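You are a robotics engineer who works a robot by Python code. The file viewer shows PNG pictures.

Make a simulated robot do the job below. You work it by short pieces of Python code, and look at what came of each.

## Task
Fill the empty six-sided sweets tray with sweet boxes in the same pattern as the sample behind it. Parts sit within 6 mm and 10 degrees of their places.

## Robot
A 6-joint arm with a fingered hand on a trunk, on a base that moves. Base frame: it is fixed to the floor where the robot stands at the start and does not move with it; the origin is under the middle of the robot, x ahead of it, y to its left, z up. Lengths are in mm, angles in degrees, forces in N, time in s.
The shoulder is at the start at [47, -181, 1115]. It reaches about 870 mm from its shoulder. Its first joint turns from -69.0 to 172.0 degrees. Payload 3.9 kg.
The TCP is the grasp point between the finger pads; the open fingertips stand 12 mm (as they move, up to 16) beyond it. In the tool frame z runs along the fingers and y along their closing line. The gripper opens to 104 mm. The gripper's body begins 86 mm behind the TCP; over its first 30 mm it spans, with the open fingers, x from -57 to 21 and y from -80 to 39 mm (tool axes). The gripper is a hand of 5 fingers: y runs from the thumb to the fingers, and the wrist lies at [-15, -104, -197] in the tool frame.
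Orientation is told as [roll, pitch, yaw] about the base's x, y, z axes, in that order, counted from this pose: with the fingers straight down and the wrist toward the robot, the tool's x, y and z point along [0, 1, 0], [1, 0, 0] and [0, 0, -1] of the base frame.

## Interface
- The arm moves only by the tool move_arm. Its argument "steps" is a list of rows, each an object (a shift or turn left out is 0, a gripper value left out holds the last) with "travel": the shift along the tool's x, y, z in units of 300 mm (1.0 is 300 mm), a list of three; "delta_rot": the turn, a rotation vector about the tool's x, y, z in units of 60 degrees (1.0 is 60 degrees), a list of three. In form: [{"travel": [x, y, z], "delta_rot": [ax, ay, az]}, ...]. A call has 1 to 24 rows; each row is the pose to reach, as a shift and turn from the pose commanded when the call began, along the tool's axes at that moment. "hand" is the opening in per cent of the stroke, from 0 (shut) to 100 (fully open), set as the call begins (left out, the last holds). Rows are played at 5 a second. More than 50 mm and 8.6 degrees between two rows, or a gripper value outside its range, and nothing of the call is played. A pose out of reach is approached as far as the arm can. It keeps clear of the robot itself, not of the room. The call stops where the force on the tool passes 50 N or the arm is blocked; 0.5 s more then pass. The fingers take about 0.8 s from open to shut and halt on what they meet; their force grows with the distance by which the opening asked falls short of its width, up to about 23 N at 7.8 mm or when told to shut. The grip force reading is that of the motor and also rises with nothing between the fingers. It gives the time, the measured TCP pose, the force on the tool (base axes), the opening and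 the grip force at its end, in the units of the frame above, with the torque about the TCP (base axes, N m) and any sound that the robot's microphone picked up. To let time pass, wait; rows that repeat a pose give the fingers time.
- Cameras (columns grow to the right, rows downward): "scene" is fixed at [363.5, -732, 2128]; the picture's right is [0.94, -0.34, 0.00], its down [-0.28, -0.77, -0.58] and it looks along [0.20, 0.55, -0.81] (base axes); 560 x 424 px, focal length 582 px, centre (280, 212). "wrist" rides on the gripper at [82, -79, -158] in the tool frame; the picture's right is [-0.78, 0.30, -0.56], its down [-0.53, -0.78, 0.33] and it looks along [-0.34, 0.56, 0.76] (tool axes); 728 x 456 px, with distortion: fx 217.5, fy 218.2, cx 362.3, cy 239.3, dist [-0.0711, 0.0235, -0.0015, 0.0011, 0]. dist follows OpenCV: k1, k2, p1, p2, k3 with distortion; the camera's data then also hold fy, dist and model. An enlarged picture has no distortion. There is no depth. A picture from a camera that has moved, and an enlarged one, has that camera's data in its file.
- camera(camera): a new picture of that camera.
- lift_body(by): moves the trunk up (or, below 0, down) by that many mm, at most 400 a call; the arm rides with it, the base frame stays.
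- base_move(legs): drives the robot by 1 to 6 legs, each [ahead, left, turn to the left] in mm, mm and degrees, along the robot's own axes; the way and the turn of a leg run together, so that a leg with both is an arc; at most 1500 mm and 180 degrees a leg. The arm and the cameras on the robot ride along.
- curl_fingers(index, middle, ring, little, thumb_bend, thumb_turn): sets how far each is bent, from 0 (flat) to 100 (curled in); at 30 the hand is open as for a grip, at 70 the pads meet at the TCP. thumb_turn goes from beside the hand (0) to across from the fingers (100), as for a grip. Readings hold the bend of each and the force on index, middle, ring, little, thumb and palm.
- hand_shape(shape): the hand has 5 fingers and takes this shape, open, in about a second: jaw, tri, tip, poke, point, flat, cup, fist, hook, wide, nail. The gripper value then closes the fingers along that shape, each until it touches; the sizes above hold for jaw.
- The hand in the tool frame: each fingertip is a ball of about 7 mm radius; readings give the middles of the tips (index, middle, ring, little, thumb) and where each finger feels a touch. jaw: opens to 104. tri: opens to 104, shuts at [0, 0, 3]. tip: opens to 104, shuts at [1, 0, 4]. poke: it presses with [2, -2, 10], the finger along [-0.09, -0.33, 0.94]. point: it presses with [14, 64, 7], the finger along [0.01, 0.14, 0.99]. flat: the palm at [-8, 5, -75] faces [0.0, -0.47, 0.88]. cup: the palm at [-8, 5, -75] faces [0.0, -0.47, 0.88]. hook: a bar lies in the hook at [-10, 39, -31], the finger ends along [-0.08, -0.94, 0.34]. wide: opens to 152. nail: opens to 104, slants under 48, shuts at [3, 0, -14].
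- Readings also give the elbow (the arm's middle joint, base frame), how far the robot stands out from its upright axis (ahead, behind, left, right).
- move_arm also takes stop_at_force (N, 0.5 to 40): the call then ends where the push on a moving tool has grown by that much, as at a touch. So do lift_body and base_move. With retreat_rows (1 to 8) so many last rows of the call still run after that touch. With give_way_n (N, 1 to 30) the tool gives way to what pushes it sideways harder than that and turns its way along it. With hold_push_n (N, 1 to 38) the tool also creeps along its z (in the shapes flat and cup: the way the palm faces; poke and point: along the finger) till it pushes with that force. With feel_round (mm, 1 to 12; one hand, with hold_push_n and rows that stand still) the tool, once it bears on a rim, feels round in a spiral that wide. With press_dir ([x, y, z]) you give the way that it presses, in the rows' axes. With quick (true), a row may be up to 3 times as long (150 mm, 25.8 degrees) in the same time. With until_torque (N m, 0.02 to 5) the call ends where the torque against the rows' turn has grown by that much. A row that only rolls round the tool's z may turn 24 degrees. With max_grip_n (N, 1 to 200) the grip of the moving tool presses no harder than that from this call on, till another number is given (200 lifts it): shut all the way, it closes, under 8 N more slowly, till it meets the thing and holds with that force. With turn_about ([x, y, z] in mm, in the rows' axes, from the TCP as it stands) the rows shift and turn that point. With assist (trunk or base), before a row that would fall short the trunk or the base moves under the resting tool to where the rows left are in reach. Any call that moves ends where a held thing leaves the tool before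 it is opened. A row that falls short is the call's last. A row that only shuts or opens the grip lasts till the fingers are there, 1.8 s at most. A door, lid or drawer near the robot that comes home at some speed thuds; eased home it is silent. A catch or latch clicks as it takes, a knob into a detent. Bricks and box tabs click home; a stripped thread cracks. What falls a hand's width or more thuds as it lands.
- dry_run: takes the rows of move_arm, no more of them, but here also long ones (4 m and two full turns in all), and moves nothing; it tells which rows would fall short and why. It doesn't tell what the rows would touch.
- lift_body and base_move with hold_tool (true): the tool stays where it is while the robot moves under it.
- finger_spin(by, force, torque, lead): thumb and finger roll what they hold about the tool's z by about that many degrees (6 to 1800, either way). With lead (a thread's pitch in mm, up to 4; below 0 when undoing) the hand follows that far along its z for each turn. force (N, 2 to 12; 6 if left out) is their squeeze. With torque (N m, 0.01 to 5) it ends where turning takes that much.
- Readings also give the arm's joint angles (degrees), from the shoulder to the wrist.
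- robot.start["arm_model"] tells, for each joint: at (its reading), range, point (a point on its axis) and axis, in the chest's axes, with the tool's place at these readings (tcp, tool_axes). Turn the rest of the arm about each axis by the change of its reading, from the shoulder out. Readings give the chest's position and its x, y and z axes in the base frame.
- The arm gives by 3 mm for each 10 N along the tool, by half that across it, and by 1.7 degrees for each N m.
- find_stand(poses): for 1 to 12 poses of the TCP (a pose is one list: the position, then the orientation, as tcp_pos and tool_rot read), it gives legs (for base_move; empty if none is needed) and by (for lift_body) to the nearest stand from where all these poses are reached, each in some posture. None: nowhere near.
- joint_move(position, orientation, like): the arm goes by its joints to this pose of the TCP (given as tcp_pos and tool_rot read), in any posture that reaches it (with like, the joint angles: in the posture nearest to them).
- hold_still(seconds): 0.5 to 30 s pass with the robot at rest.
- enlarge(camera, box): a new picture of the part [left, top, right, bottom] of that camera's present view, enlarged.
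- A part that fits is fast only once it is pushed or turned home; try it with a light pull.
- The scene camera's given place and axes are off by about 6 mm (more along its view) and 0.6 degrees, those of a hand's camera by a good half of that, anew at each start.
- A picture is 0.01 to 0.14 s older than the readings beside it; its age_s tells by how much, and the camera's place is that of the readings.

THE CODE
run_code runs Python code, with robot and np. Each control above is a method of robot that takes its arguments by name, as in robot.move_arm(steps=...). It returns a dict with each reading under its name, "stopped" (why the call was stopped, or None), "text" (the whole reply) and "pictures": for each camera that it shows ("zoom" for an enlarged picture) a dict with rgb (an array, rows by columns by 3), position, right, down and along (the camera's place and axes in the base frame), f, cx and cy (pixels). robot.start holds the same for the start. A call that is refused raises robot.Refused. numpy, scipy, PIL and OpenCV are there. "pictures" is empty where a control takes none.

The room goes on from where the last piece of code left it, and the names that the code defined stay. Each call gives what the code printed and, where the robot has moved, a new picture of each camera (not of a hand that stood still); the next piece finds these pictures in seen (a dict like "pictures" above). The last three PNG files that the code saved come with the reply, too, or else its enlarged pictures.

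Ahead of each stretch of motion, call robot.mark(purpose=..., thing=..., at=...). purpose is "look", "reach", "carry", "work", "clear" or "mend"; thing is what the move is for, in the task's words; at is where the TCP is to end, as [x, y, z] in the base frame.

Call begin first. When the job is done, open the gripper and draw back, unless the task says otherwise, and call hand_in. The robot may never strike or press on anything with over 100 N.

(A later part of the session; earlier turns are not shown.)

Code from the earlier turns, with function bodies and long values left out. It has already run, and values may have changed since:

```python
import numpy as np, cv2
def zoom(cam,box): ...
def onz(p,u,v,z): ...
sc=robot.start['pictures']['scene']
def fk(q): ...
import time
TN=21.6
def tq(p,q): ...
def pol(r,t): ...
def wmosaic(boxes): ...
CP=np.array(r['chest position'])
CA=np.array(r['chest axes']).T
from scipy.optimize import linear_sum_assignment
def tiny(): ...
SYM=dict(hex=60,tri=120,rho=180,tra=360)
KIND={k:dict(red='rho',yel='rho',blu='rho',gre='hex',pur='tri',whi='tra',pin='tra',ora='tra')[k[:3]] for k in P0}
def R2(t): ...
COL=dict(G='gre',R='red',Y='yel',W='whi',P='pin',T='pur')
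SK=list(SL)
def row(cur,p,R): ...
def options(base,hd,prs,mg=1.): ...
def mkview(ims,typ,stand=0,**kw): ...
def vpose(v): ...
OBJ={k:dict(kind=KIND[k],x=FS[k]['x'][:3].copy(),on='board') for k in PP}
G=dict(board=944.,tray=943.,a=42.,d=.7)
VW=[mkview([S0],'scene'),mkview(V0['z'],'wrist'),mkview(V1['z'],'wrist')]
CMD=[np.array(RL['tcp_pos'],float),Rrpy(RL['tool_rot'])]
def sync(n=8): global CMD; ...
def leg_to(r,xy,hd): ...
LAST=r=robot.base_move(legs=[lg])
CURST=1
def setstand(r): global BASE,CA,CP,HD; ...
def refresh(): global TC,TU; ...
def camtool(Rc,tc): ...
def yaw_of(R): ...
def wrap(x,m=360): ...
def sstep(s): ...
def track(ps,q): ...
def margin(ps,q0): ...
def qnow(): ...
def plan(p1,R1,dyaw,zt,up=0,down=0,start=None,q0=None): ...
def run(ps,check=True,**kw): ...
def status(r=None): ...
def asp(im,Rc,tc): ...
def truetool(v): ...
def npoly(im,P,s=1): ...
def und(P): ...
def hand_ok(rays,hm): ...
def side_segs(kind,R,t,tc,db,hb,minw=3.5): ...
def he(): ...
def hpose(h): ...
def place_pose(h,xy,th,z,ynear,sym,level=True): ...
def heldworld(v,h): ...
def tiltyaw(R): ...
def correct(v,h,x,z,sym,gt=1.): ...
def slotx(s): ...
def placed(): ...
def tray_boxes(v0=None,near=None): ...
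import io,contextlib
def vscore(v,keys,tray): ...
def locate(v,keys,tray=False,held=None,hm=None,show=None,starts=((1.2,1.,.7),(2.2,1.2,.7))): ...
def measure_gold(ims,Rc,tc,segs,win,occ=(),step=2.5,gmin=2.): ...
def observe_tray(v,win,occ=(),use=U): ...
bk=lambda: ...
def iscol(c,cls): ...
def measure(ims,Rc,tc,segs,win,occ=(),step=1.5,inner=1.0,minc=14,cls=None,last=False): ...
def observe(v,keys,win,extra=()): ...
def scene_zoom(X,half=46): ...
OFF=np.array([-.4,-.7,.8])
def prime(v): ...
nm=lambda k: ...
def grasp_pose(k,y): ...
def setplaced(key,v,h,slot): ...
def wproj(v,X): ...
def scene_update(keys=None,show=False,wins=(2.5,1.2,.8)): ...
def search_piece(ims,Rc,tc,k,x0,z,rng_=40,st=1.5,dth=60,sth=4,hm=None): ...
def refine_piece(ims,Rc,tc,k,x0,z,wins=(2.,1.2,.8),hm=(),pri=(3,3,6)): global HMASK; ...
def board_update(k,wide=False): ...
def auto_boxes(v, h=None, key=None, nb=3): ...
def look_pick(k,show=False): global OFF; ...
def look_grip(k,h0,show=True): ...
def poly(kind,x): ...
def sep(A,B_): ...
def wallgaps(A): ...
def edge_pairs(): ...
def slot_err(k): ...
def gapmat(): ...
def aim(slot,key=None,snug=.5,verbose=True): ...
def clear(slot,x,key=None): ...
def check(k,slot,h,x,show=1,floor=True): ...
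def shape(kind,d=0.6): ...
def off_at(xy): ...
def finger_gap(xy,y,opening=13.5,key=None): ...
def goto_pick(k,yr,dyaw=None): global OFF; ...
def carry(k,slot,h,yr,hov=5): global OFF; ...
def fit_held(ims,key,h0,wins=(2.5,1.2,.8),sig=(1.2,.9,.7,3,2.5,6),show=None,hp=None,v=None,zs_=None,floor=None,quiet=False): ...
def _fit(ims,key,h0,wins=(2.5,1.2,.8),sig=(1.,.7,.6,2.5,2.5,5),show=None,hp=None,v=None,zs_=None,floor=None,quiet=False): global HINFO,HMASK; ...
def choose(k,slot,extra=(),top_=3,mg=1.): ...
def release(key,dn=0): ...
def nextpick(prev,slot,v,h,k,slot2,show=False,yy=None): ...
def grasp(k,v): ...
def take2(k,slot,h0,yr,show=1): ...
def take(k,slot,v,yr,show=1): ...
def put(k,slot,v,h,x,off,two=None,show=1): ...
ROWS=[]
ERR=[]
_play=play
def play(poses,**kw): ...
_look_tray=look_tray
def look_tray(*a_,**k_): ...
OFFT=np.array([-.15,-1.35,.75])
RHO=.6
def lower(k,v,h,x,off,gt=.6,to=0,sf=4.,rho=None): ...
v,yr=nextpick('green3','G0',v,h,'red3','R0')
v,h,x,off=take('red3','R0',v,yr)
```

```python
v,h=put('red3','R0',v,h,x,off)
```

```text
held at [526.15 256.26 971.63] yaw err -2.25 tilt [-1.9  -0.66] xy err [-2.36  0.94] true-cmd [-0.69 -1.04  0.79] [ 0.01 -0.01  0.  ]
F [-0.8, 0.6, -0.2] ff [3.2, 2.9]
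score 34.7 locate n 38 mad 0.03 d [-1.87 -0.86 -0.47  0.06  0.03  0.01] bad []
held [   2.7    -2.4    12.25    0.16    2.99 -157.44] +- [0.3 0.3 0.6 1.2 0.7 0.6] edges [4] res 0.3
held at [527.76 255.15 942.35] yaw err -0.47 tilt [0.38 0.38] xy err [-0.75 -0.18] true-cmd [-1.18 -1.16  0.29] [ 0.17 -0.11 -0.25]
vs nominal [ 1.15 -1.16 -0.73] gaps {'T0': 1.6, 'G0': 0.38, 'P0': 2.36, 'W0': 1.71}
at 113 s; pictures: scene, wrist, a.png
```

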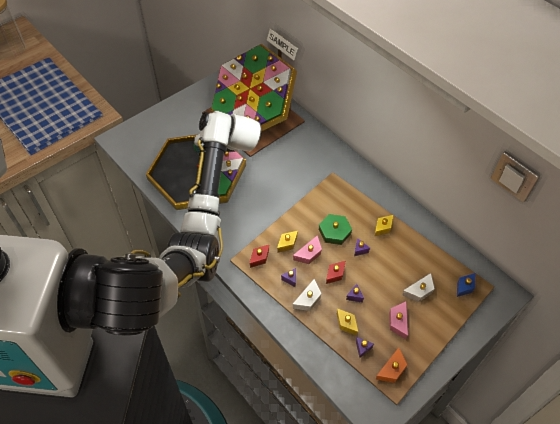

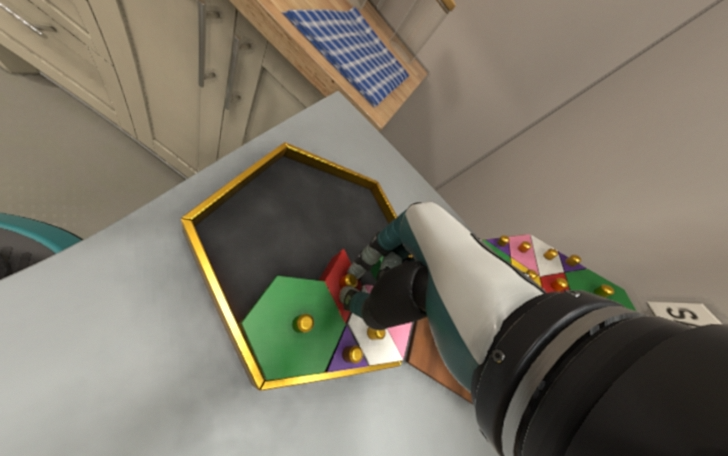

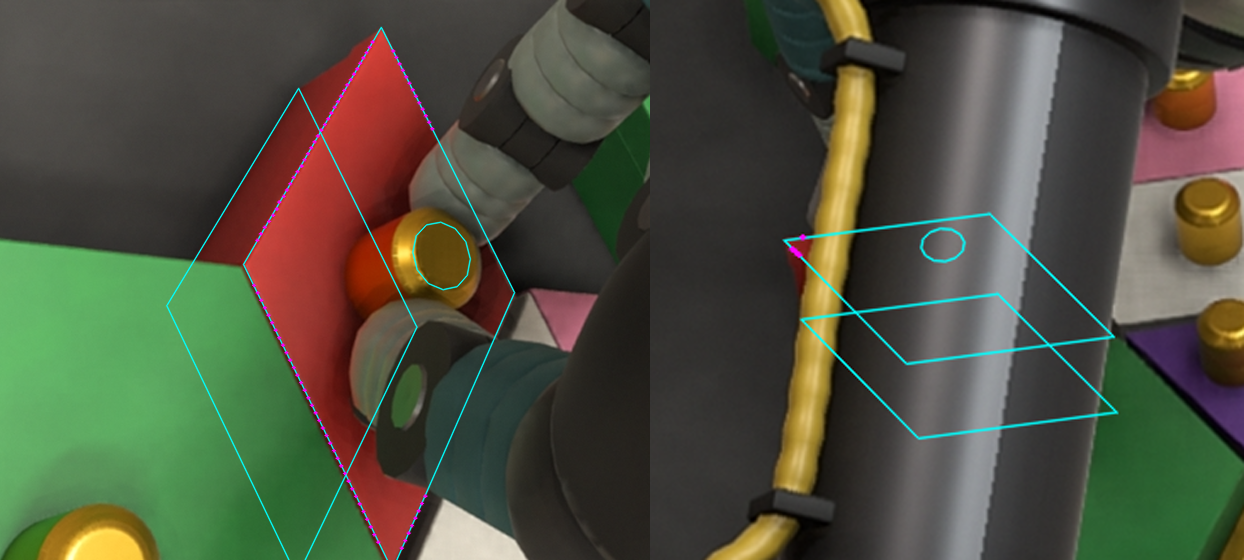

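```python
choose('yel2','Y2');choose('yel2','Y1')
v,yr=nextpick('red3','R0',v,h,'yel2','Y0')
v,h,x,off=take('yel2','Y0',v,yr)
```

```text
yel2 Y2 [(1.57, 0.0, 56.0, 9.0, -39.0, 2.0), (1.6, 5.0, 61.0, 9.0, -44.0, 2.0), (1.65, -5.0, 51.0, 9.0, -34.0, 2.0)]
yel2 Y1 [(3.02, -60.0, 56.0, 9.0, 21.0, 2.0), (3.03, -65.0, 51.0, 9.0, 26.0, 2.0), (3.05, -70.0, 46.0, 9.0, 31.0, 2.0)]
board yel2 [-0.07 -0.02 -0.03] edges 4 res 0.16
yel2 Y0 [(0.9, 5.0, 1.0, 7.5, -44.0, 2.0), (0.99, 0.0, -4.0, 9.0, -39.0, 2.0), (1.08, -5.0, -9.0, 9.0, -34.0, 2.0)]
release to 20
plan rows 13 margin 12.9 dq 7.7 via (0, 0) q [ 27.  55.  58.  67. -65. -34.]
red3    R0 err (1.5 -1.7 -1.5) moved (0.3 -0.6 -0.8) edges 4 res 0.11
pur2    T0 err (1.2 -0.6 0.1) moved (0.1 -0.1 0.0) edges 3 res 0.03
green3  G0 err (0.6 -0.7 -1.2) moved (0.1 -0.1 0.0) edges 6 res 0.12
pink3   P0 err (0.9 -0.2 -0.2) moved (0.1 -0.0 -0.0) edges 4 res 0.14
white3  W0 err (1.3 0.3 -0.3) moved (0.1 -0.1 -0.0) edges 4 res 0.13
score 19.9 locate n 26 mad 0.08 d [ 0.83  1.14 -0.64  0.06 -0.13 -0.09] bad [("('pur3', np.int64(2))", 0.5)]
target yel2 [ 0.1   0.01 -0.01] edges 4 res 0.10
OFF [-1.08 -3.21 -0.04] [ 0.32 -0.06  0.21]
descend by [  0.73   1.08 -19.55] knob off by [-0.92 -1.34  0.09] ff 0.0 0.1 Fz -0.4
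w 12.7 ff [0.4, 0.2]
ff [14.0, 13.5]
aim Y0 [ 0.81 -0.63  0.36] gaps {'R0': 1.11, 'P0': 0.73, 'W0': 1.38, 'T1': 0.75, 'G1': 1.26} future min 0.93 entry [-0.58  0.16] -> 1.15
yaw 5 -> 1
plan rows 15 margin 5.9 dq 10.2 via (0, 0) q [ 35.  -9.  78.  -9. -74.   1.]
finger gaps {'R0': 7.5} ff [10.0, 9.8]
score 46.1 locate n 52 mad 0.05 d [ 0.67 -0.01 -0.04 -0.01  0.02 -0.03] bad []
held [   2.99   -1.69   12.19   -0.28    2.43 -224.16] +- [0.1 0.2 0.2 0.3 0.4 0.3] edges [3, 2, 4, 2] res 3.1
held at [531.43 292.11 972.75] yaw err -0.77 tilt [-0.83 -0.06] xy err [-0.68  0.29] true-cmd [ 0.16 -1.45  1.74] [-0.12  0.3   0.15]
at 125 s; pictures: scene, wrist, a.png
```

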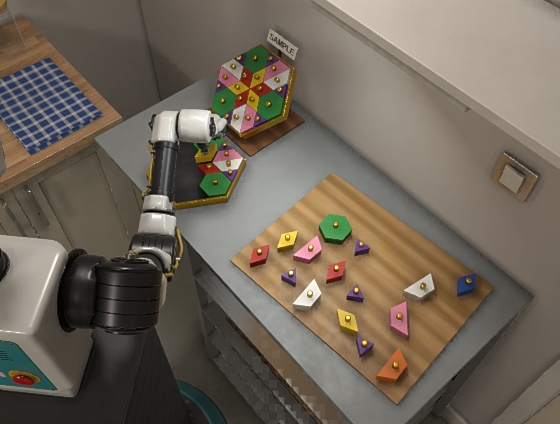

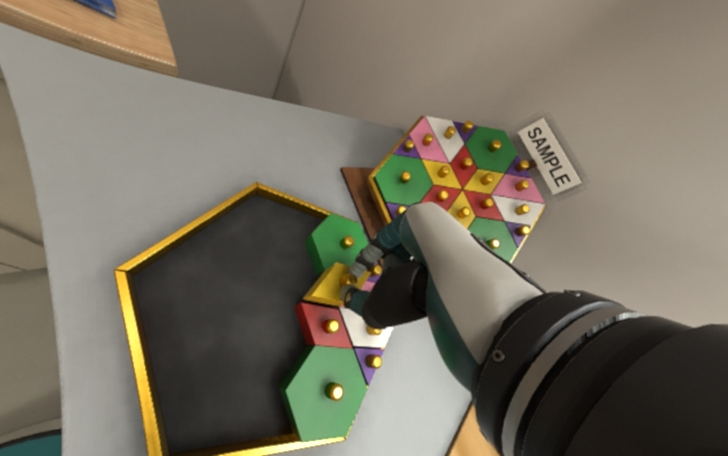

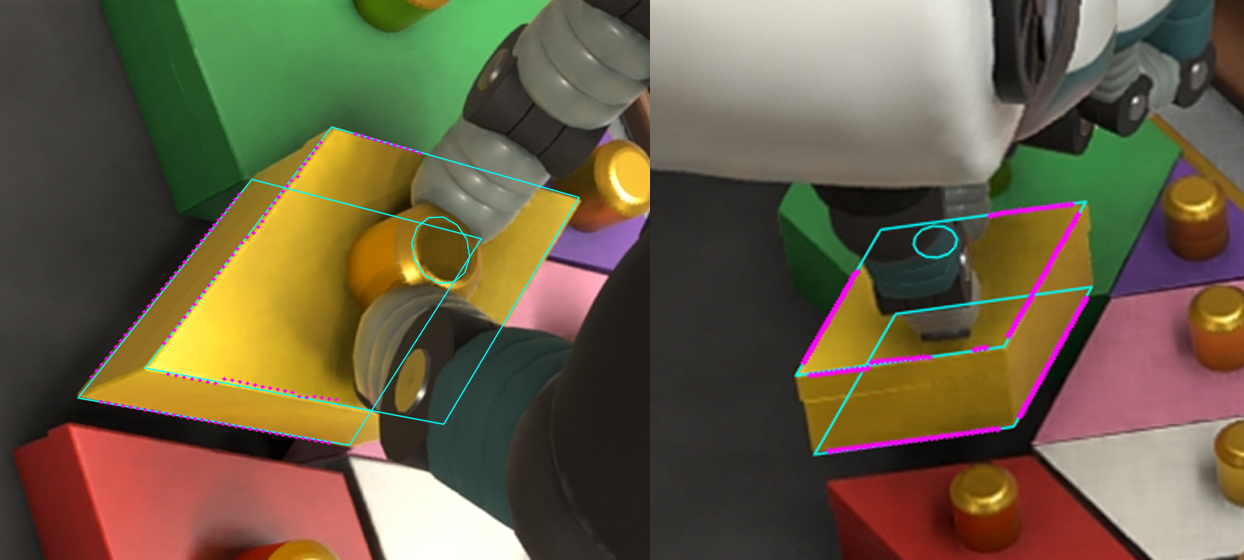

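```python
def entry(slot,x,key):
    c=[(sum(np.exp(-g/.6) for g in clear(slot,x+np.r_[pol(r_,t_),0],key).values())+.004*r_**2+.01*r_,r_,t_) for r_ in(0,.3,.6,1,1.4,1.8,2.3) for t_ in range(0,360,15)]
    b=min(c);off=pol(b[1],b[2]);print('entry',off,clear(slot,x+np.r_[off,0],key));return off
def put_tight(k,slot,v,h,x,off,show=1):
    lower(k,v,h,x,off,gt=.8,to=18,sf=3.,rho=.8);v,h=check(k,slot,h,x,floor=False,show=0)
    Rw,tw,_,_=heldworld(v,h)
    if LAST['stopped'] or abs(tw[2]-G['tray']-18)>2 or np.linalg.norm(tiltyaw(Rw)[0])>3.5:
        print('NOT AS EXPECTED');return check(k,slot,h,x,floor=False,show=1)
    lower(k,v,h,x,off,gt=.4,to=0,rho=.8)
    return check(k,slot,h,x,floor=False,show=show)
off=entry('Y0',x,'yel2')
v,h=put_tight('yel2','Y0',v,h,x,off)
```

```text
entry [-2.22  0.6 ] {'R0': 1.4, 'P0': 2.84, 'W0': 3.5, 'T1': 2.72, 'G1': 0.98}
held at [531.43 292.11 972.75] yaw err -0.77 tilt [-0.83 -0.06] xy err [-1.26  0.45] true-cmd [ 0.16 -1.45  1.74] [-0.12  0.3   0.15]
F [0.2, 0.2, -0.3] ff [11.8, 11.8]
score 41.3 locate n 52 mad 0.08 d [-0.4  -0.4  -0.09 -0.07 -0.04  0.04] bad []
held [   3.44   -1.64   11.93   -0.29    3.25 -229.82] +- [0.1 0.2 0.3 0.6 0.5 0.5] edges [3, 1, 4, 1] res 3.4
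held at [529.93 292.26 960.  ] yaw err -5.99 tilt [-0.62  0.61] xy err [-2.76  0.6 ] true-cmd [ 0.01 -1.72  0.5 ] [ 0.27  0.14 -0.2 ]
vs nominal [-1.95 -0.03 -5.63] gaps {'R0': 1.5, 'P0': 0.54, 'W0': 4.66, 'T1': 4.04, 'G1': 0.21}
held at [529.93 292.26 960.  ] yaw err -5.99 tilt [-0.62  0.61] xy err [-2.76  0.6 ] true-cmd [ 0.01 -1.72  0.5 ] [ 0.27  0.14 -0.2 ]
F [0.3, 0.5, 0.3] ff [11.5, 11.0]
score 35.0 locate n 44 mad 0.06 d [ 0.23 -0.42 -0.05 -0.21 -0.04  0.  ] bad [("('red3', np.int64(3))", 0.7)]
held [   2.99   -1.95   11.94   -0.4     2.84 -229.2 ] +- [0.1 0.1 0.2 0.8 0.5 0.4] edges [3, 3] res 0.2
held at [532.75 291.46 943.04] yaw err 0.50 tilt [ 0.03 -0.32] xy err [ 0.06 -0.2 ] true-cmd [-0.37 -1.44  0.89] [-0.09 -0.05 -0.31]
vs nominal [ 0.87 -0.83  0.85] gaps {'R0': 0.67, 'P0': 0.48, 'W0': 1.13, 'T1': 0.69, 'G1': 1.53}
at 128 s; pictures: scene, wrist, a.png
```

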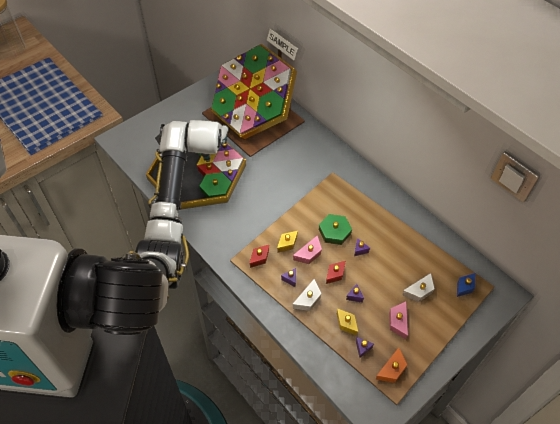

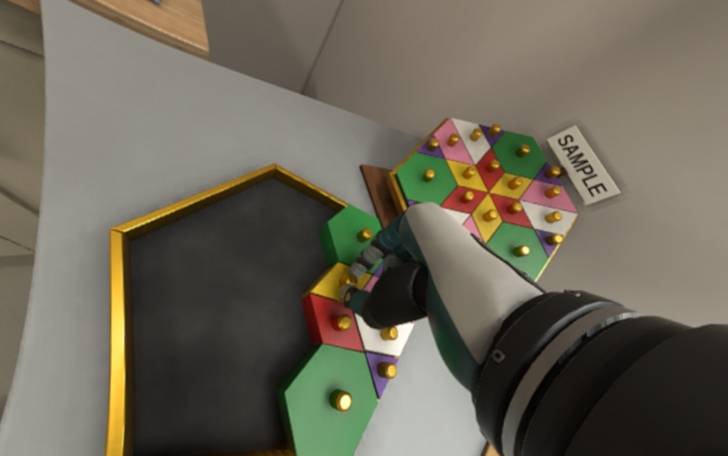

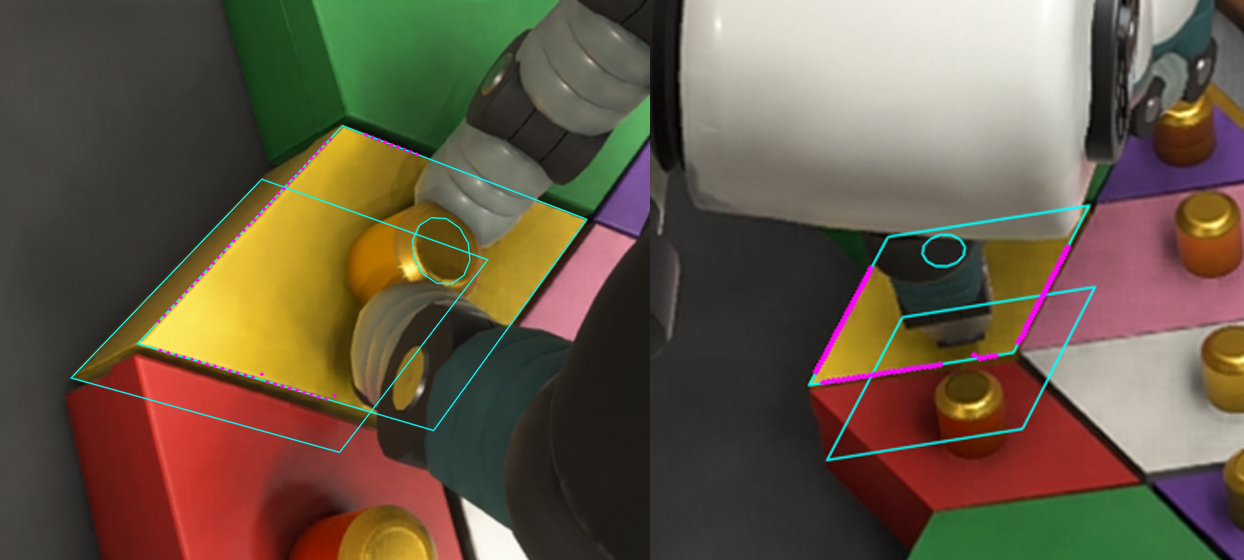

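```python
GRIP=7.7;GRASP=np.array([1.7,-1.7,12.3])
def carry(k,slot,h,yr,hov=5):
    global OFF
    x,_=aim(slot,k);off=entry(slot,x,k);sym=SYM[KIND[k]]
    p,R=place_pose(h,x[:2]+off,x[2],G['tray']+24+hov,HD+yr,sym,level=True)
    y0=wrap(yaw_of(CMD[1])-HD);y1=wrap(yaw_of(R)-HD);print('yaw %.0f -> %.0f'%(y0,y1))
    ps,m=plan(p-OFFT,R,y1-y0,1008,up=24,down=15)
    robot.mark(purpose='carry',thing=nm(k),at=(p-[0,0,24+hov]).round().tolist())
    OBJ[k]['on']='gone';run(ps);OFF=OFFT.copy()
    return x,off
def take2(k,slot,h0,yr,show=1):
    assert min(LAST['finger forces'][0],LAST['finger forces'][4])>2.
    h0=h0+[.6,0,0,0,2.3,0]
    x,off=carry(k,slot,h0,yr);print('finger gaps',finger_gap(x[:2],yaw_of(CMD[1])),'ff',LAST['finger forces'][::4])
    v,h=look_tray(k,h0,show=show,wins=(3,1.5,.8));correct(v,h,x+np.r_[off,0],G['tray'],SYM[KIND[k]])
    return v,h,x,off
v,yr=nextpick('yel2','Y0',v,h,'pur3','T2')
v,h,x,off=take('pur3','T2',v,yr)
```

```text
board pur3 [-0.    0.02 -0.08] edges 3 res 0.07
pur3 T2 [(1.44, 45.0, -20.0, 9.0, -23.0, 2.0), (1.46, 50.0, -15.0, 9.0, -28.0, 2.0), (1.47, 55.0, -10.0, 9.0, -33.0, 2.0)]
release to 20
plan rows 13 margin 8.5 dq 11.7 via (0, 0) q [ 14.  64.  67.  95. -78. -68.]
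red3    R0 err (1.2 -1.4 -0.2) moved (-0.3 0.3 1.3) edges 4 res 0.12
yel2    Y0 err (0.9 -0.8 2.0) moved (0.0 0.0 1.1) edges 4 res 0.06
pink3   P0 err (1.0 -0.2 -0.2) moved (0.0 -0.0 -0.0) edges 4 res 0.15
white3  W0 err (1.3 0.3 -0.3) moved (-0.0 0.0 0.0) edges 4 res 0.13
pur6    T1 err (-0.2 -0.3 0.8) moved (0.1 -0.0 -0.1) edges 3 res 0.06
green2  G1 err (0.8 0.1 0.8) moved (0.2 0.2 -0.1) edges 6 res 0.10
score 30.9 locate n 42 mad 0.07 d [-2.83 -1.66 -0.54 -0.02  0.12  0.01] bad []
target pur3 [0.2  0.11 0.03] edges 3 res 0.07
OFF [-3.82 -3.36 -0.85] [ 0.2  -0.11 -0.12]
descend by [  3.02   1.01 -18.9 ] knob off by [0.77 0.31 0.77] ff 0.0 0.1 Fz -0.1
w 9.8 ff [7.1, 7.3]
aim T2 [0.96 0.15 0.27] gaps {'G1': 0.81, 'w2': 0.88} future min 0.95 entry [-1.93 -0.52] -> 1.68
entry [-2.22 -0.6 ] {'G1': 2.21, 'w2': 1.8}
yaw 45 -> -20
plan rows 16 margin 2.6 dq 13.2 via (0, 0) q [ 50. -16.  45. -31. -62.  35.]
finger gaps {} ff [5.3, 5.4]
score 34.9 locate n 38 mad 0.05 d [ 1.13 -0.53  0.65 -0.05  0.15 -0.04] bad []
held [   2.35   -2.19   11.92   -1.56    2.2  -258.34] +- [0.1 0.1 0.2 0.6 0.6 0.5] edges [2, 1, 1, 2] res 0.6
held at [510.44 373.37 971.59] yaw err 4.99 tilt [-1.12 -0.86] xy err [-0.43 -1.02] true-cmd [-0.13 -2.02  0.22] [0.16 0.29 0.14]
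at 139 s; pictures: scene, wrist, a.png
```

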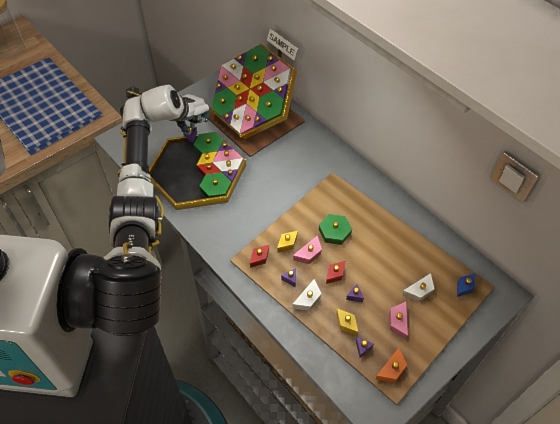

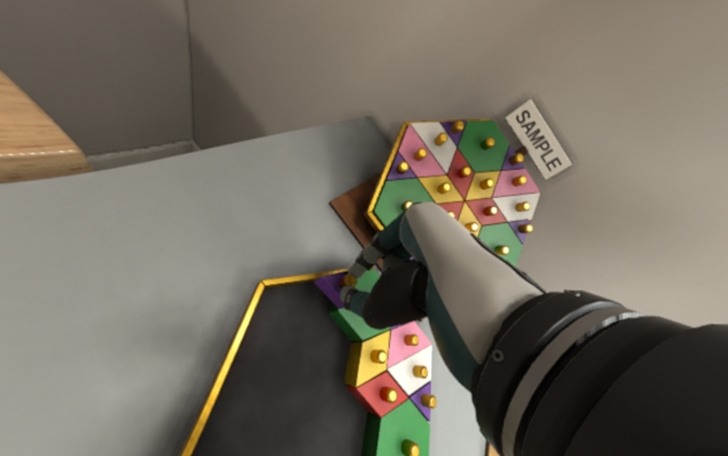

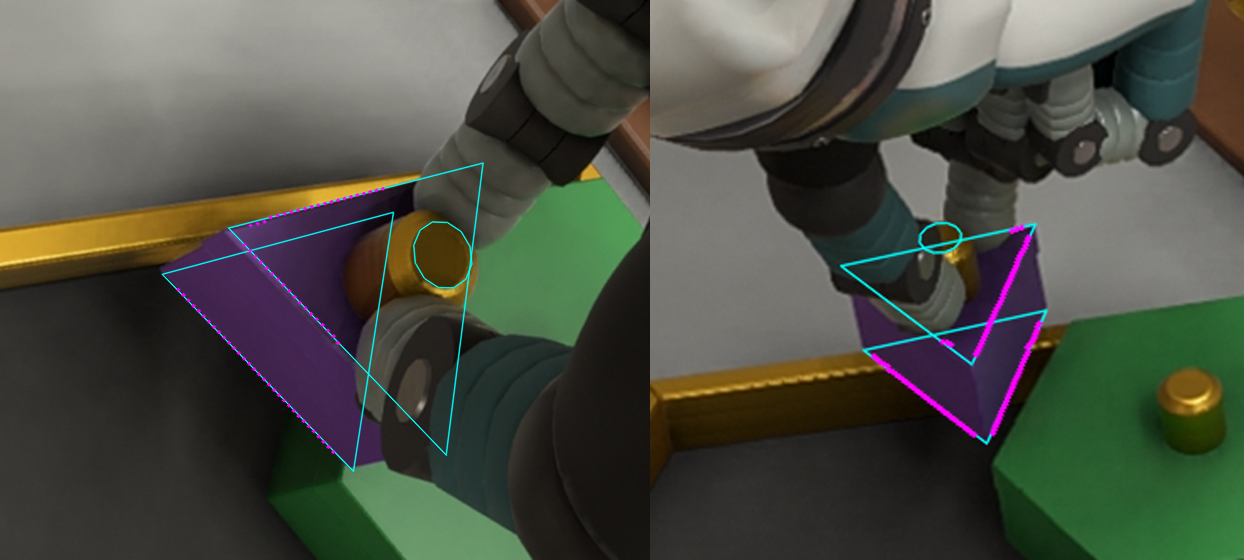

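```python
def lower(k,v,h,x,off,gt=.6,to=0,sf=4.,rho=None):
    sym=SYM[KIND[k]]
    with contextlib.redirect_stdout(io.StringIO()):pe,Re=correct(v,h,x,G['tray'],sym,gt=gt)
    H=CMD[0][2]-pe[2];pe=pe+(1-(RHO if rho is None else rho))*(heldworld(v,h)[3]-CMD[0]-OFFT)
    prof=[(26,1),(21,1),(16,1),(11,.8),(7,.5),(3.5,.2),(1.2,0)]
    prof=[(z,f) for z,f in prof if z<H-1 and z>to+.5]+[(to,np.interp(to,[1.2,3.5,7,11,16],[0,.2,.5,.8,1]))]
    ps=[(pe+np.r_[off*f,z],Re) for z,f in prof]
    t=robot.dry_run(steps=[row(CMD,*p) for p in ps])['text'];assert t.startswith('every'),t
    r=play(ps,stop_at_force=sf)
    if r['stopped']:sync()
    print('F',r['ft_force'],'ff',r['finger forces'][::4])
v,h=put('pur3','T2',v,h,x,off)
```

```text
F [-0.1, 0.5, -0.6] ff [4.4, 4.6]
score 29.1 locate n 32 mad 0.03 d [ 0.26 -0.6   0.11 -0.02  0.11 -0.09] bad []
held [   2.13   -1.87   12.73   -0.95    3.99 -258.22] +- [0.1 0.1 0.3 1.3 0.7 0.6] edges [2, 1, 1, 1] res 0.7
held at [513.19 376.   949.4 ] yaw err -0.07 tilt [-0.98  1.28] xy err [0.1  1.02] true-cmd [ 0.76 -0.45 -0.1 ] [-0.17  0.08 -0.06]
vs nominal [1.05 1.17 0.19] gaps {'G1': 1.34, 'w2': -0.11}
F [0.3, 0.1, 0.0] ff [4.6, 4.5]
score 26.4 locate n 30 mad 0.04 d [ 0.96 -0.24  0.4   0.01  0.08 -0.09] bad []
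held [   3.16   -2.19   12.14    0.53    3.61 -257.33] +- [0.2 0.2 0.3 2.1 2.  0.7] edges [2, 2] res 2.3
held at [512.03 375.26 943.49] yaw err 0.84 tilt [0.67 1.4 ] xy err [-1.06  0.27] true-cmd [ 0.25 -1.08  0.39] [-0.27  0.14 -0.14]
vs nominal [-0.11  0.42  1.11] gaps {'G1': 1.9, 'w2': 0.48}
at 141 s; pictures: scene, wrist, a.png
```

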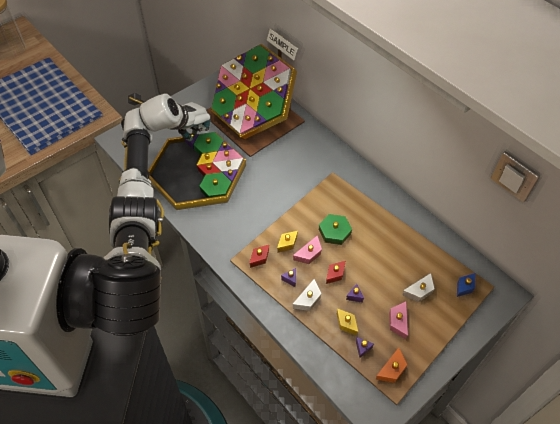

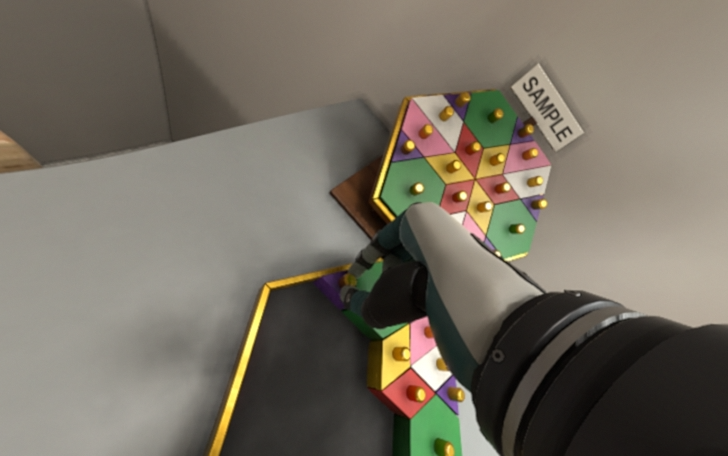

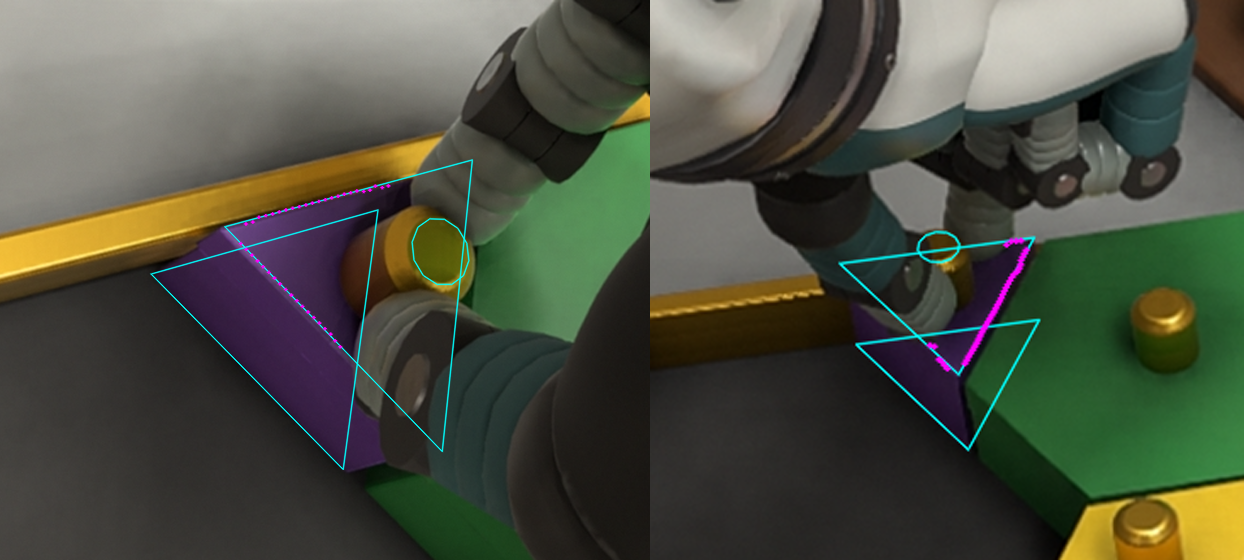

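```python
v,yr=nextpick('pur3','T2',v,h,'white2','W2',show=True)
# preview of the carry
k='white2';pg,Rg=grasp_pose(k,yaw_of(CMD[1]));h0=np.r_[GRASP,0,2.3,OBJ[k]['x'][2]-yaw_of(CMD[1])]
x,_=aim('W2',k);p,R=place_pose(h0,x[:2],x[2],G['tray']+29,HD+yr,360)
ps,m=plan(p,R,wrap(yaw_of(R)-HD)-wrap(yaw_of(CMD[1])-HD),1008,up=24,down=15,start=(pg,Rg))
```

```text
board white2 [ 0.04 -0.01 -0.04] edges 4 res 0.08
white2 W2 [(4.24, -145.0, 73.0, 9.0, 4.0, 2.0), (4.28, -140.0, 78.0, 9.0, -1.0, 2.0), (5.41, -150.0, 68.0, 9.0, 9.0, 1.0)]
release to 20
plan rows 19 margin 2.5 dq 5.7 via (60, 0) q [  30.   49.   48.    7. -104.  111.]
pur3    T2 err (-0.3 0.6 0.0) moved (-0.2 0.2 -1.1) edges 3 res 0.06
green2  G1 err (0.6 0.1 0.8) moved (-0.1 0.1 -0.0) edges 6 res 0.07
score 18.2 locate n 22 mad 0.05 d [ 1.09 -0.73  1.63  0.02  0.13 -0.  ] bad []
target white2 [-0.12 -0.05 -0.12] edges 4 res 0.03
OFF [-3.11 -4.38 -0.58] [-0.19  0.01 -0.14]
aim W2 [-0.17 -0.47 -0.12] gaps {'w4': 0.86, 'w5': 1.34} future min 0.93 entry [1.41 1.41] -> 2.69
plan rows 32 margin 4.0 dq 11.0 via (60, 0) q [  32.   -3.   91.   36. -105.  -57.]
at 149 s; pictures: scene, wrist, a.png
```

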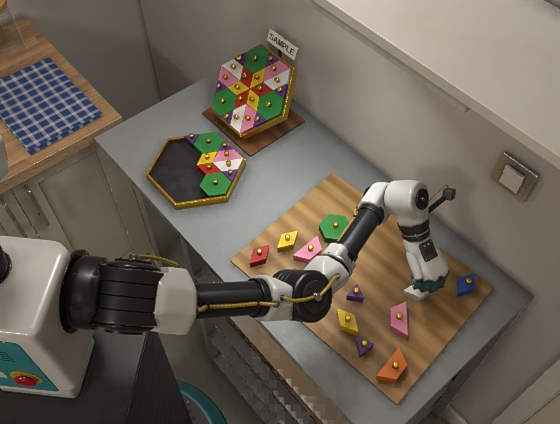

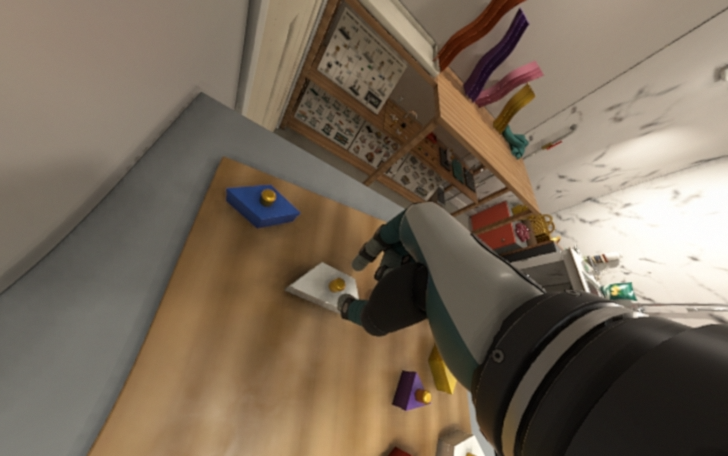

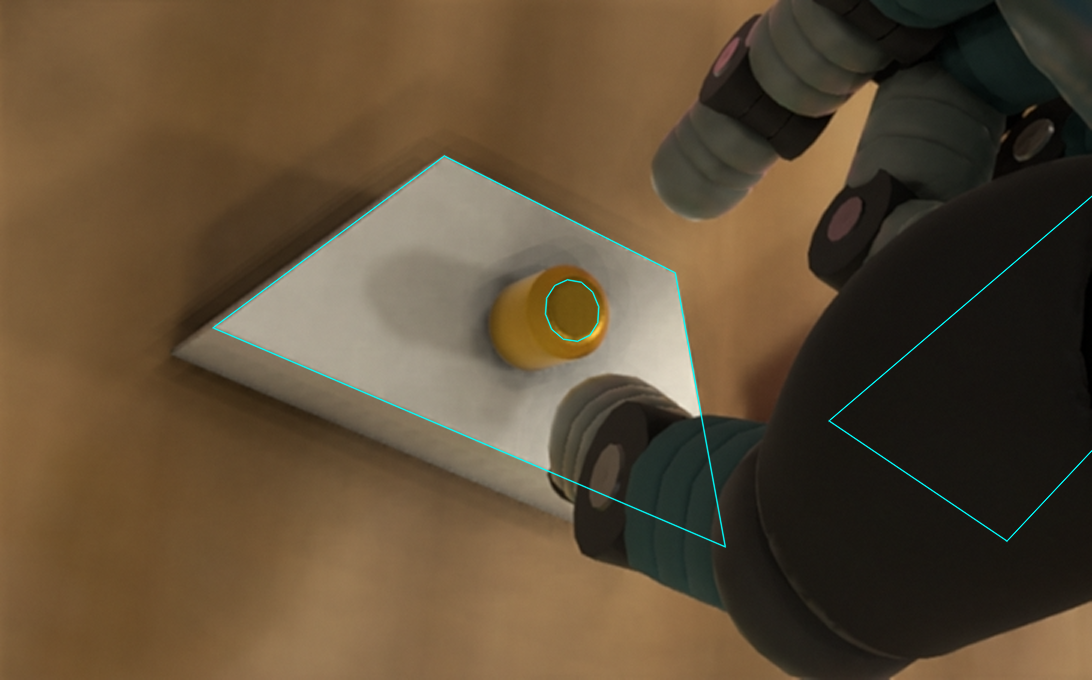

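```python
def run(ps,check=True,**kw):
    n=len(ps);k=int(np.ceil(n/24));cuts=np.round(np.linspace(0,n,k+1)).astype(int)
    for i in range(k):
        pp=ps[cuts[i]:cuts[i+1]]
        t=robot.dry_run(steps=[row(CMD,*p) for p in pp])['text']
        if not t.startswith('every'):raise RuntimeError(t)
        r=play(pp,**(kw if i==0 else {}))
        if r['stopped']:raise RuntimeError(r['stopped'])
    return r
v,h,x,off=take('white2','W2',v,yr)
```

```text
descend by [  1.72   1.11 -19.5 ] knob off by [-1.1  -0.81  0.35] ff 0.0 0.0 Fz -0.2
w 11.9 ff [0.6, 0.3]
ff [10.7, 10.8]
aim W2 [-0.17 -0.47 -0.12] gaps {'w4': 0.86, 'w5': 1.34} future min 0.93 entry [1.41 1.41] -> 2.69
entry [1.27 1.27] {'w4': 2.51, 'w5': 2.78}
yaw -145 -> 73
plan rows 32 margin 4.2 dq 11.2 via (60, 0) q [  32.   -3.   90.   36. -105.  -57.]
finger gaps {} ff [3.0, 2.9]
score 35.7 locate n 42 mad 0.05 d [-1.51 -1.22 -0.18  0.03  0.01  0.03] bad []
held [ 1.41 -2.27 12.14 -5.36  2.68  1.87] +- [0.2 0.2 0.5 0.8 0.5 0.3] edges [3, 1, 1, 2] res 2.2
held at [432.33 224.83 971.36] yaw err -2.12 tilt [ 3.78 -3.81] xy err [-0.48 -0.23] true-cmd [-1.64 -1.87  0.22] [-0.01 -0.11 -0.01]
at 159 s; pictures: scene, wrist, a.png
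```

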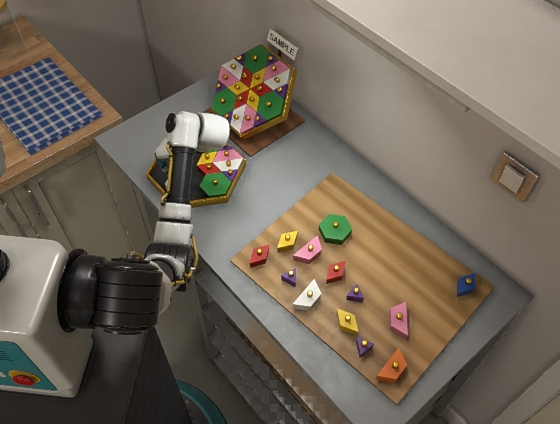

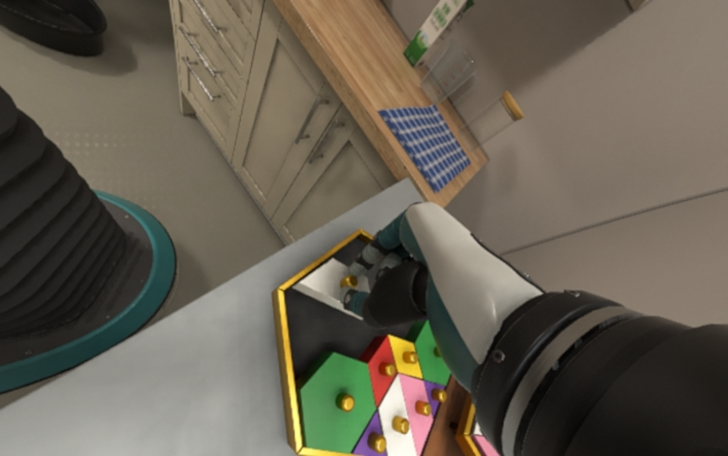

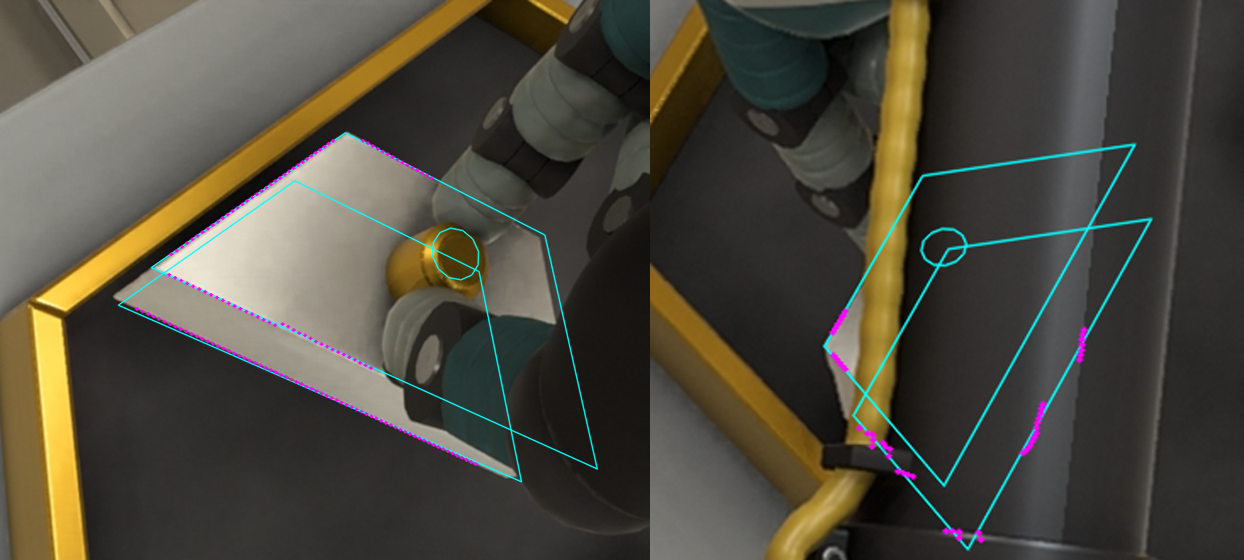

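```python
def scene_hidden(X):
    # is the point hidden from the scene camera by the forearm, wrist or hand?
    _,ts=vpose(VW[0]);pt=fk(qnow())[3]@CA.T+CP;p,R=CMD
    wr=p+R@[-15,-104,-197];w5=pt[3]+(pt[3]-pt[2])*0
    ax=fk(qnow())[2]@CA.T;j5=pt[3]+ax[3]*205
    caps=[(pt[3],j5,42),(j5,wr,48),(wr,p+R@[-15,-20,-90],45)];d=(ts-X)/np.linalg.norm(ts-X)
    for A,B_,r_ in caps:
        S=A+np.outer(np.linspace(0,1,20),B_-A)-X
        if np.linalg.norm(np.cross(S,d),axis=1).min()<r_-8:return True
    return False
print(scene_hidden(heldworld(v,h)[1]))
hp=np.r_[GRASP+[.6,0,0],0,2.3,h[5]]
h=fit_held(v['ims'][:1],'white2',hp,v=v,hp=hp,show='a.png');correct(v,h,x+np.r_[off,0],G['tray'],360);
```

```text
True
held [ 1.47 -2.25 12.71 -2.51  2.18  2.24] +- [0.2 0.2 0.5 1.5 0.5 0.4] edges [3, 1] res 0.9
held at [432.27 224.81 970.79] yaw err -1.69 tilt [ 2.01 -1.52] xy err [-0.55 -0.25] true-cmd [-1.64 -1.87  0.22] [-0.01 -0.11 -0.01]
at 159 s; pictures: a.png
```

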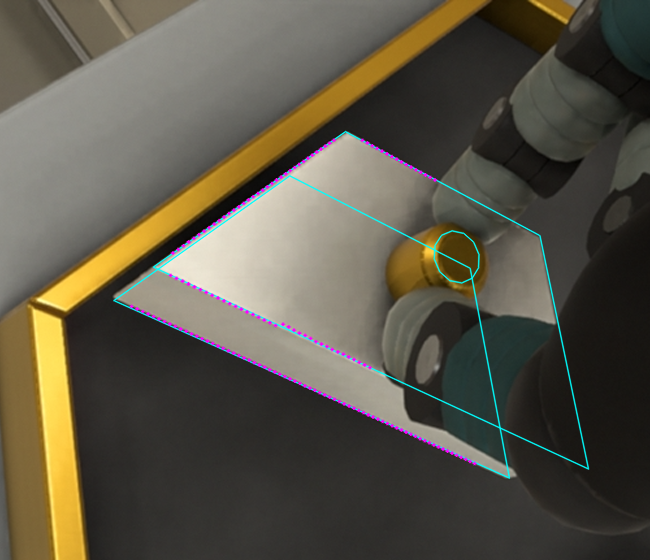

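```python
def look_tray(key,h,floor=None,show=None,boxes=None,hp=None,wins=(2.5,1.2,.8)):
    global OFF
    zh=zoom('wrist',[290,235,402,340] if KIND[key] in('hex','tra') else [298,240,402,332])
    v=mkview([zh],'wrist',stand=CURST);prime(v);v['ims']+=wmosaic(auto_boxes(v,h,key) if boxes is None else boxes)
    near=[k for k in placed() if k!=key and np.linalg.norm(OBJ[k]['x'][:2]-CMD[0][:2])<150]
    locate(v,near,tray=True,held=(KIND[key],h),starts=((1.5,1.,.7),(3,1.5,.7)))
    X=heldworld(v,h)[1];zc=None if scene_hidden(X) else scene_zoom(X)
    h=fit_held([zh],key,h,v=v,zs_=zc,floor=floor,show='a.png' if show else None,hp=hp,wins=wins)
    _,_,RT,pT=heldworld(v,h);OFF=pT-CMD[0];v['zc']=zc
    if not ERR or ERR[-1][0]!=len(ROWS):ERR.append((len(ROWS),tuple(CMD),(pT,RT),qnow(),CP.copy(),CA.copy(),LAST))
    return v,h
v,h=put('white2','W2',v,h,x,off,two=True)
```

```text
F [-0.4, 0.1, -0.7] ff [2.6, 2.6]
score 33.0 locate n 38 mad 0.05 d [-1.1  -1.   -0.3   0.02  0.23  0.16] bad []
held [ 1.38 -2.95 12.78 -2.14  2.77  2.73] +- [0.2 0.2 0.5 1.4 0.5 0.4] edges [3, 1] res 0.2
held at [431.98 224.75 950.74] yaw err 0.49 tilt [-0.34 -0.43] xy err [0.44 0.96] true-cmd [-1.91 -1.05  0.53] [-0.03 -0.12 -0.04]
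vs nominal [0.27 0.49 0.37] gaps {'w4': 1.67, 'w5': 2.31}
F [-0.3, -1.2, 0.9] ff [1.8, 1.8]
score 32.9 locate n 38 mad 0.06 d [-0.82 -1.21  0.49  0.01  0.09  0.09] bad []
held [ 1.16 -2.81 12.72 -2.52  1.81  1.79] +- [0.2 0.3 0.7 1.6 0.7 0.4] edges [3] res 0.1
held at [431.68 223.79 943.09] yaw err -0.93 tilt [0.53 0.19] xy err [0.14 0.  ] true-cmd [-1.12 -1.38  0.88] [ 0.1   0.02 -0.02]
vs nominal [-0.03 -0.47 -1.06] gaps {'w4': 0.41, 'w5': 1.45}
at 162 s; pictures: scene, wrist, a.png
```

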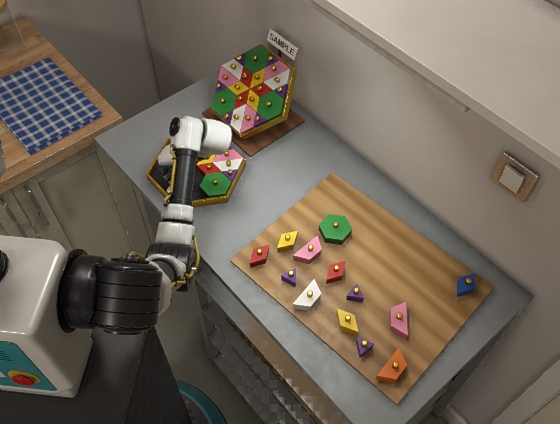

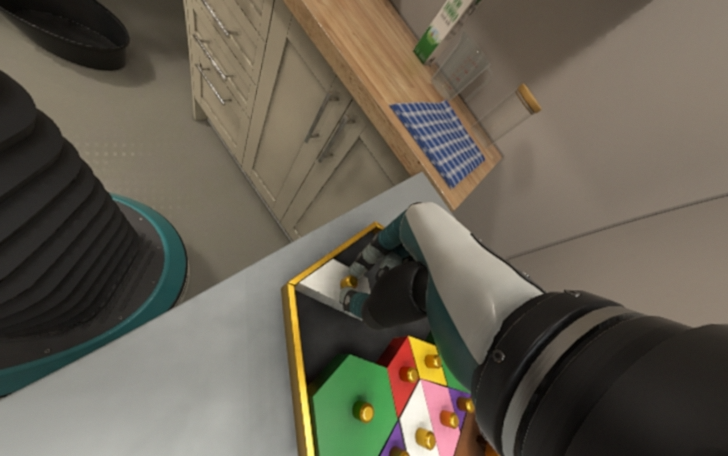

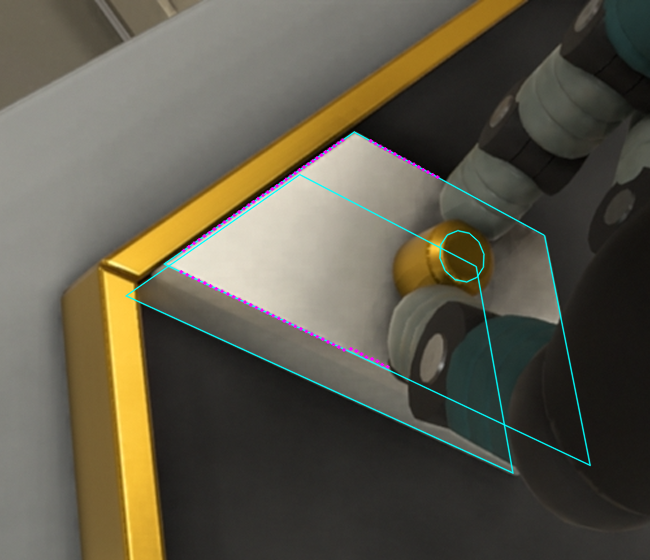

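```python
setplaced('white2',v,h,'W2');refresh()
rem=[k for k in bk() if k not in('orange','blue')];print(rem)
for k in rem:board_update(k)
rs=[s for s in SK if s not in[OBJ[k]['slot'] for k in placed()]];print(rs)
prs=[(k,s) for k in rem for s in rs if COL[s[0]]==k[:3]]
def stand_score(p0,q0,dh):
    o=options(tq(p0,q0),TN+dh,prs);S=np.zeros((len(rem),len(rs)))
    for (k,s),v_ in o.items():S[rem.index(k),rs.index(s)]=max([u[1] for u in v_]+[0])
    W=np.log(np.minimum(S,9)+.05);i,j=linear_sum_assignment(-W);return round(W[i,j].sum(),2),p0,q0,dh,[(rem[a_],rs[b_],int(S[a_,b_])) for a_,b_ in zip(i,j)]
t=time.time();res=[stand_score(p0,q0,dh) for p0 in(-110,-90,-70,-50) for q0 in(-160,-130,-100,-70) for dh in(20,25,30,35)]
res.sort(reverse=True);print(time.time()-t)
for r_ in res[:6]:print(r_[:4],[u for u in r_[4] if u[2]<9])
print('counter',[onz(sc,*q,900)[:2]@R2(TN) for q in[(0,195),(115,112)]]);tiny()
```

```text
['red1', 'yel1', 'pink1', 'pur1', 'white1', 'green1', 'red2', 'pur4', 'yel3', 'pur5', 'pink2']
board red1 [ 0.12 -0.04  0.19] edges 4 res 0.19
board yel1 [ 0.1   0.03 -0.02] edges 4 res 0.11
board pink1 [-0.02 -0.02 -0.02] edges 4 res 0.09
board pur1 [-0.15  0.12 -0.04] edges 3 res 0.20
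board white1 [ 0.03 -0.02 -0.06] edges 4 res 0.08
board green1 [ 0.08  0.07 -0.03] edges 6 res 0.12
board red2 [0.22 0.03 0.62] edges 4 res 0.44
board pur4 [ 0.08  0.02 -0.22] edges 3 res 0.08
board yel3 [ 0.04  0.01 -0.08] edges 4 res 0.14
board pur5 [0.17 0.06 0.12] edges 3 res 0.22
board pink2 [ 0.08 -0.08  0.  ] edges 4 res 0.08
['R1', 'Y1', 'W1', 'P1', 'G2', 'R2', 'Y2', 'P2', 'T3', 'T4', 'T5']
16.126160144805908
(np.float64(23.02), -90, -100, 35) [('white1', 'W1', 4), ('pur5', 'T5', 6)]
(np.float64(22.26), -70, -100, 30) [('pur1', 'T4', 8), ('white1', 'W1', 7), ('pur5', 'T5', 8), ('pink2', 'P1', 2)]
(np.float64(21.16), -70, -70, 35) [('pur1', 'T4', 7), ('white1', 'W1', 2), ('pur5', 'T5', 3), ('pink2', 'P1', 7)]
(np.float64(20.95), -70, -100, 35) [('pur1', 'T4', 8), ('white1', 'W1', 3), ('yel3', 'Y2', 5), ('pur5', 'T5', 6), ('pink2', 'P1', 3)]
(np.float64(20.3), -50, -130, 30) [('pur1', 'T4', 5), ('white1', 'W1', 4), ('pur4', 'T3', 7), ('yel3', 'Y2', 6), ('pur5', 'T5', 4), ('pink2', 'P1', 3)]
(np.float64(20.18), -50, -100, 30) [('pur1', 'T4', 7), ('white1', 'W1', 2), ('yel3', 'Y2', 7), ('pur5', 'T5', 5), ('pink2', 'P1', 2)]
counter [array([132.01, 374.54]), array([525.76, 436.6 ])]
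at 162 s; pictures: t.png
```

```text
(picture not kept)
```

```python
res=[stand_score(p0,q0,dh) for p0 in(-110,-100,-90,-80) for q0 in(-135,-120,-105,-90) for dh in(29,32,35,38)]
res.sort(reverse=True)
for r_ in res[:6]:print(r_[:4],[u for u in r_[4] if u[2]<9])
print(res[0][4]);tiny()
```

```text
(np.float64(23.24), -80, -105, 32) [('white1', 'W1', 6), ('pink2', 'P1', 5)]
(np.float64(23.03), -90, -105, 32) [('white1', 'W1', 3), ('pink2', 'P1', 8)]
(np.float64(23.02), -90, -105, 35) [('white1', 'W1', 4), ('pur5', 'T5', 6)]
(np.float64(22.91), -80, -90, 32) [('white1', 'W1', 6), ('pur5', 'T5', 8), ('pink2', 'P1', 4)]
(np.float64(22.77), -80, -105, 35) [('white1', 'W1', 4), ('yel3', 'Y2', 7), ('pur5', 'T5', 6)]
(np.float64(22.74), -80, -120, 32) [('white1', 'W1', 3), ('pink2', 'P1', 6)]
[('red1', 'R1', 19), ('yel1', 'Y1', 19), ('pink1', 'P2', 21), ('pur1', 'T4', 10), ('white1', 'W1', 6), ('green1', 'G2', 13), ('red2', 'R2', 12), ('pur4', 'T3', 11), ('yel3', 'Y2', 14), ('pur5', 'T5', 9), ('pink2', 'P1', 5)]
at 162 s; pictures: t.png
```

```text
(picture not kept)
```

```python
p,R=CMD;robot.mark(purpose='clear',thing=nm('white2'),at=(p+[0,0,50]).round().tolist())
play([(p,R),(p+[0,0,1.],R),(p+[0,0,10],R),(p+[0,0,32],R),(p+[0,0,50],R)],hand=20)
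lg=leg_to(dict({'robot x, y, heading':[BASE[0],BASE[1],HD]}),tq(-84,-105),TN+32.5);print(lg)
robot.mark(purpose='reach',thing='pink trapezoid sweet box',at=[342,229,1005])
LAST=r=robot.base_move(legs=[lg]);print(r['stopped'],r['robot x, y, heading'],r['tcp_pos'],r['tool_rot'])
setstand(r);print(BASE@R2(TN),HD-TN);sync()
```

```text
[-17.999948707311436, 174.77436131245676, -10.654823239232194]
None [-41.1, -129.2, 54.3] [345.3, 237.1, 1005.4] [2.2, -2.2, 128.5]
[ -84.51 -104.54] 32.7025205765683
sync [ 345.69  235.2  1005.52] [  2.13  -2.25 128.5 ] shift [-86.48   7.27   0.55] rms 0.45 meas-cmd [-0.39  1.9  -0.12] [ 0.07  0.05 -0.  ]
at 166 s; pictures: scene, wrist
```

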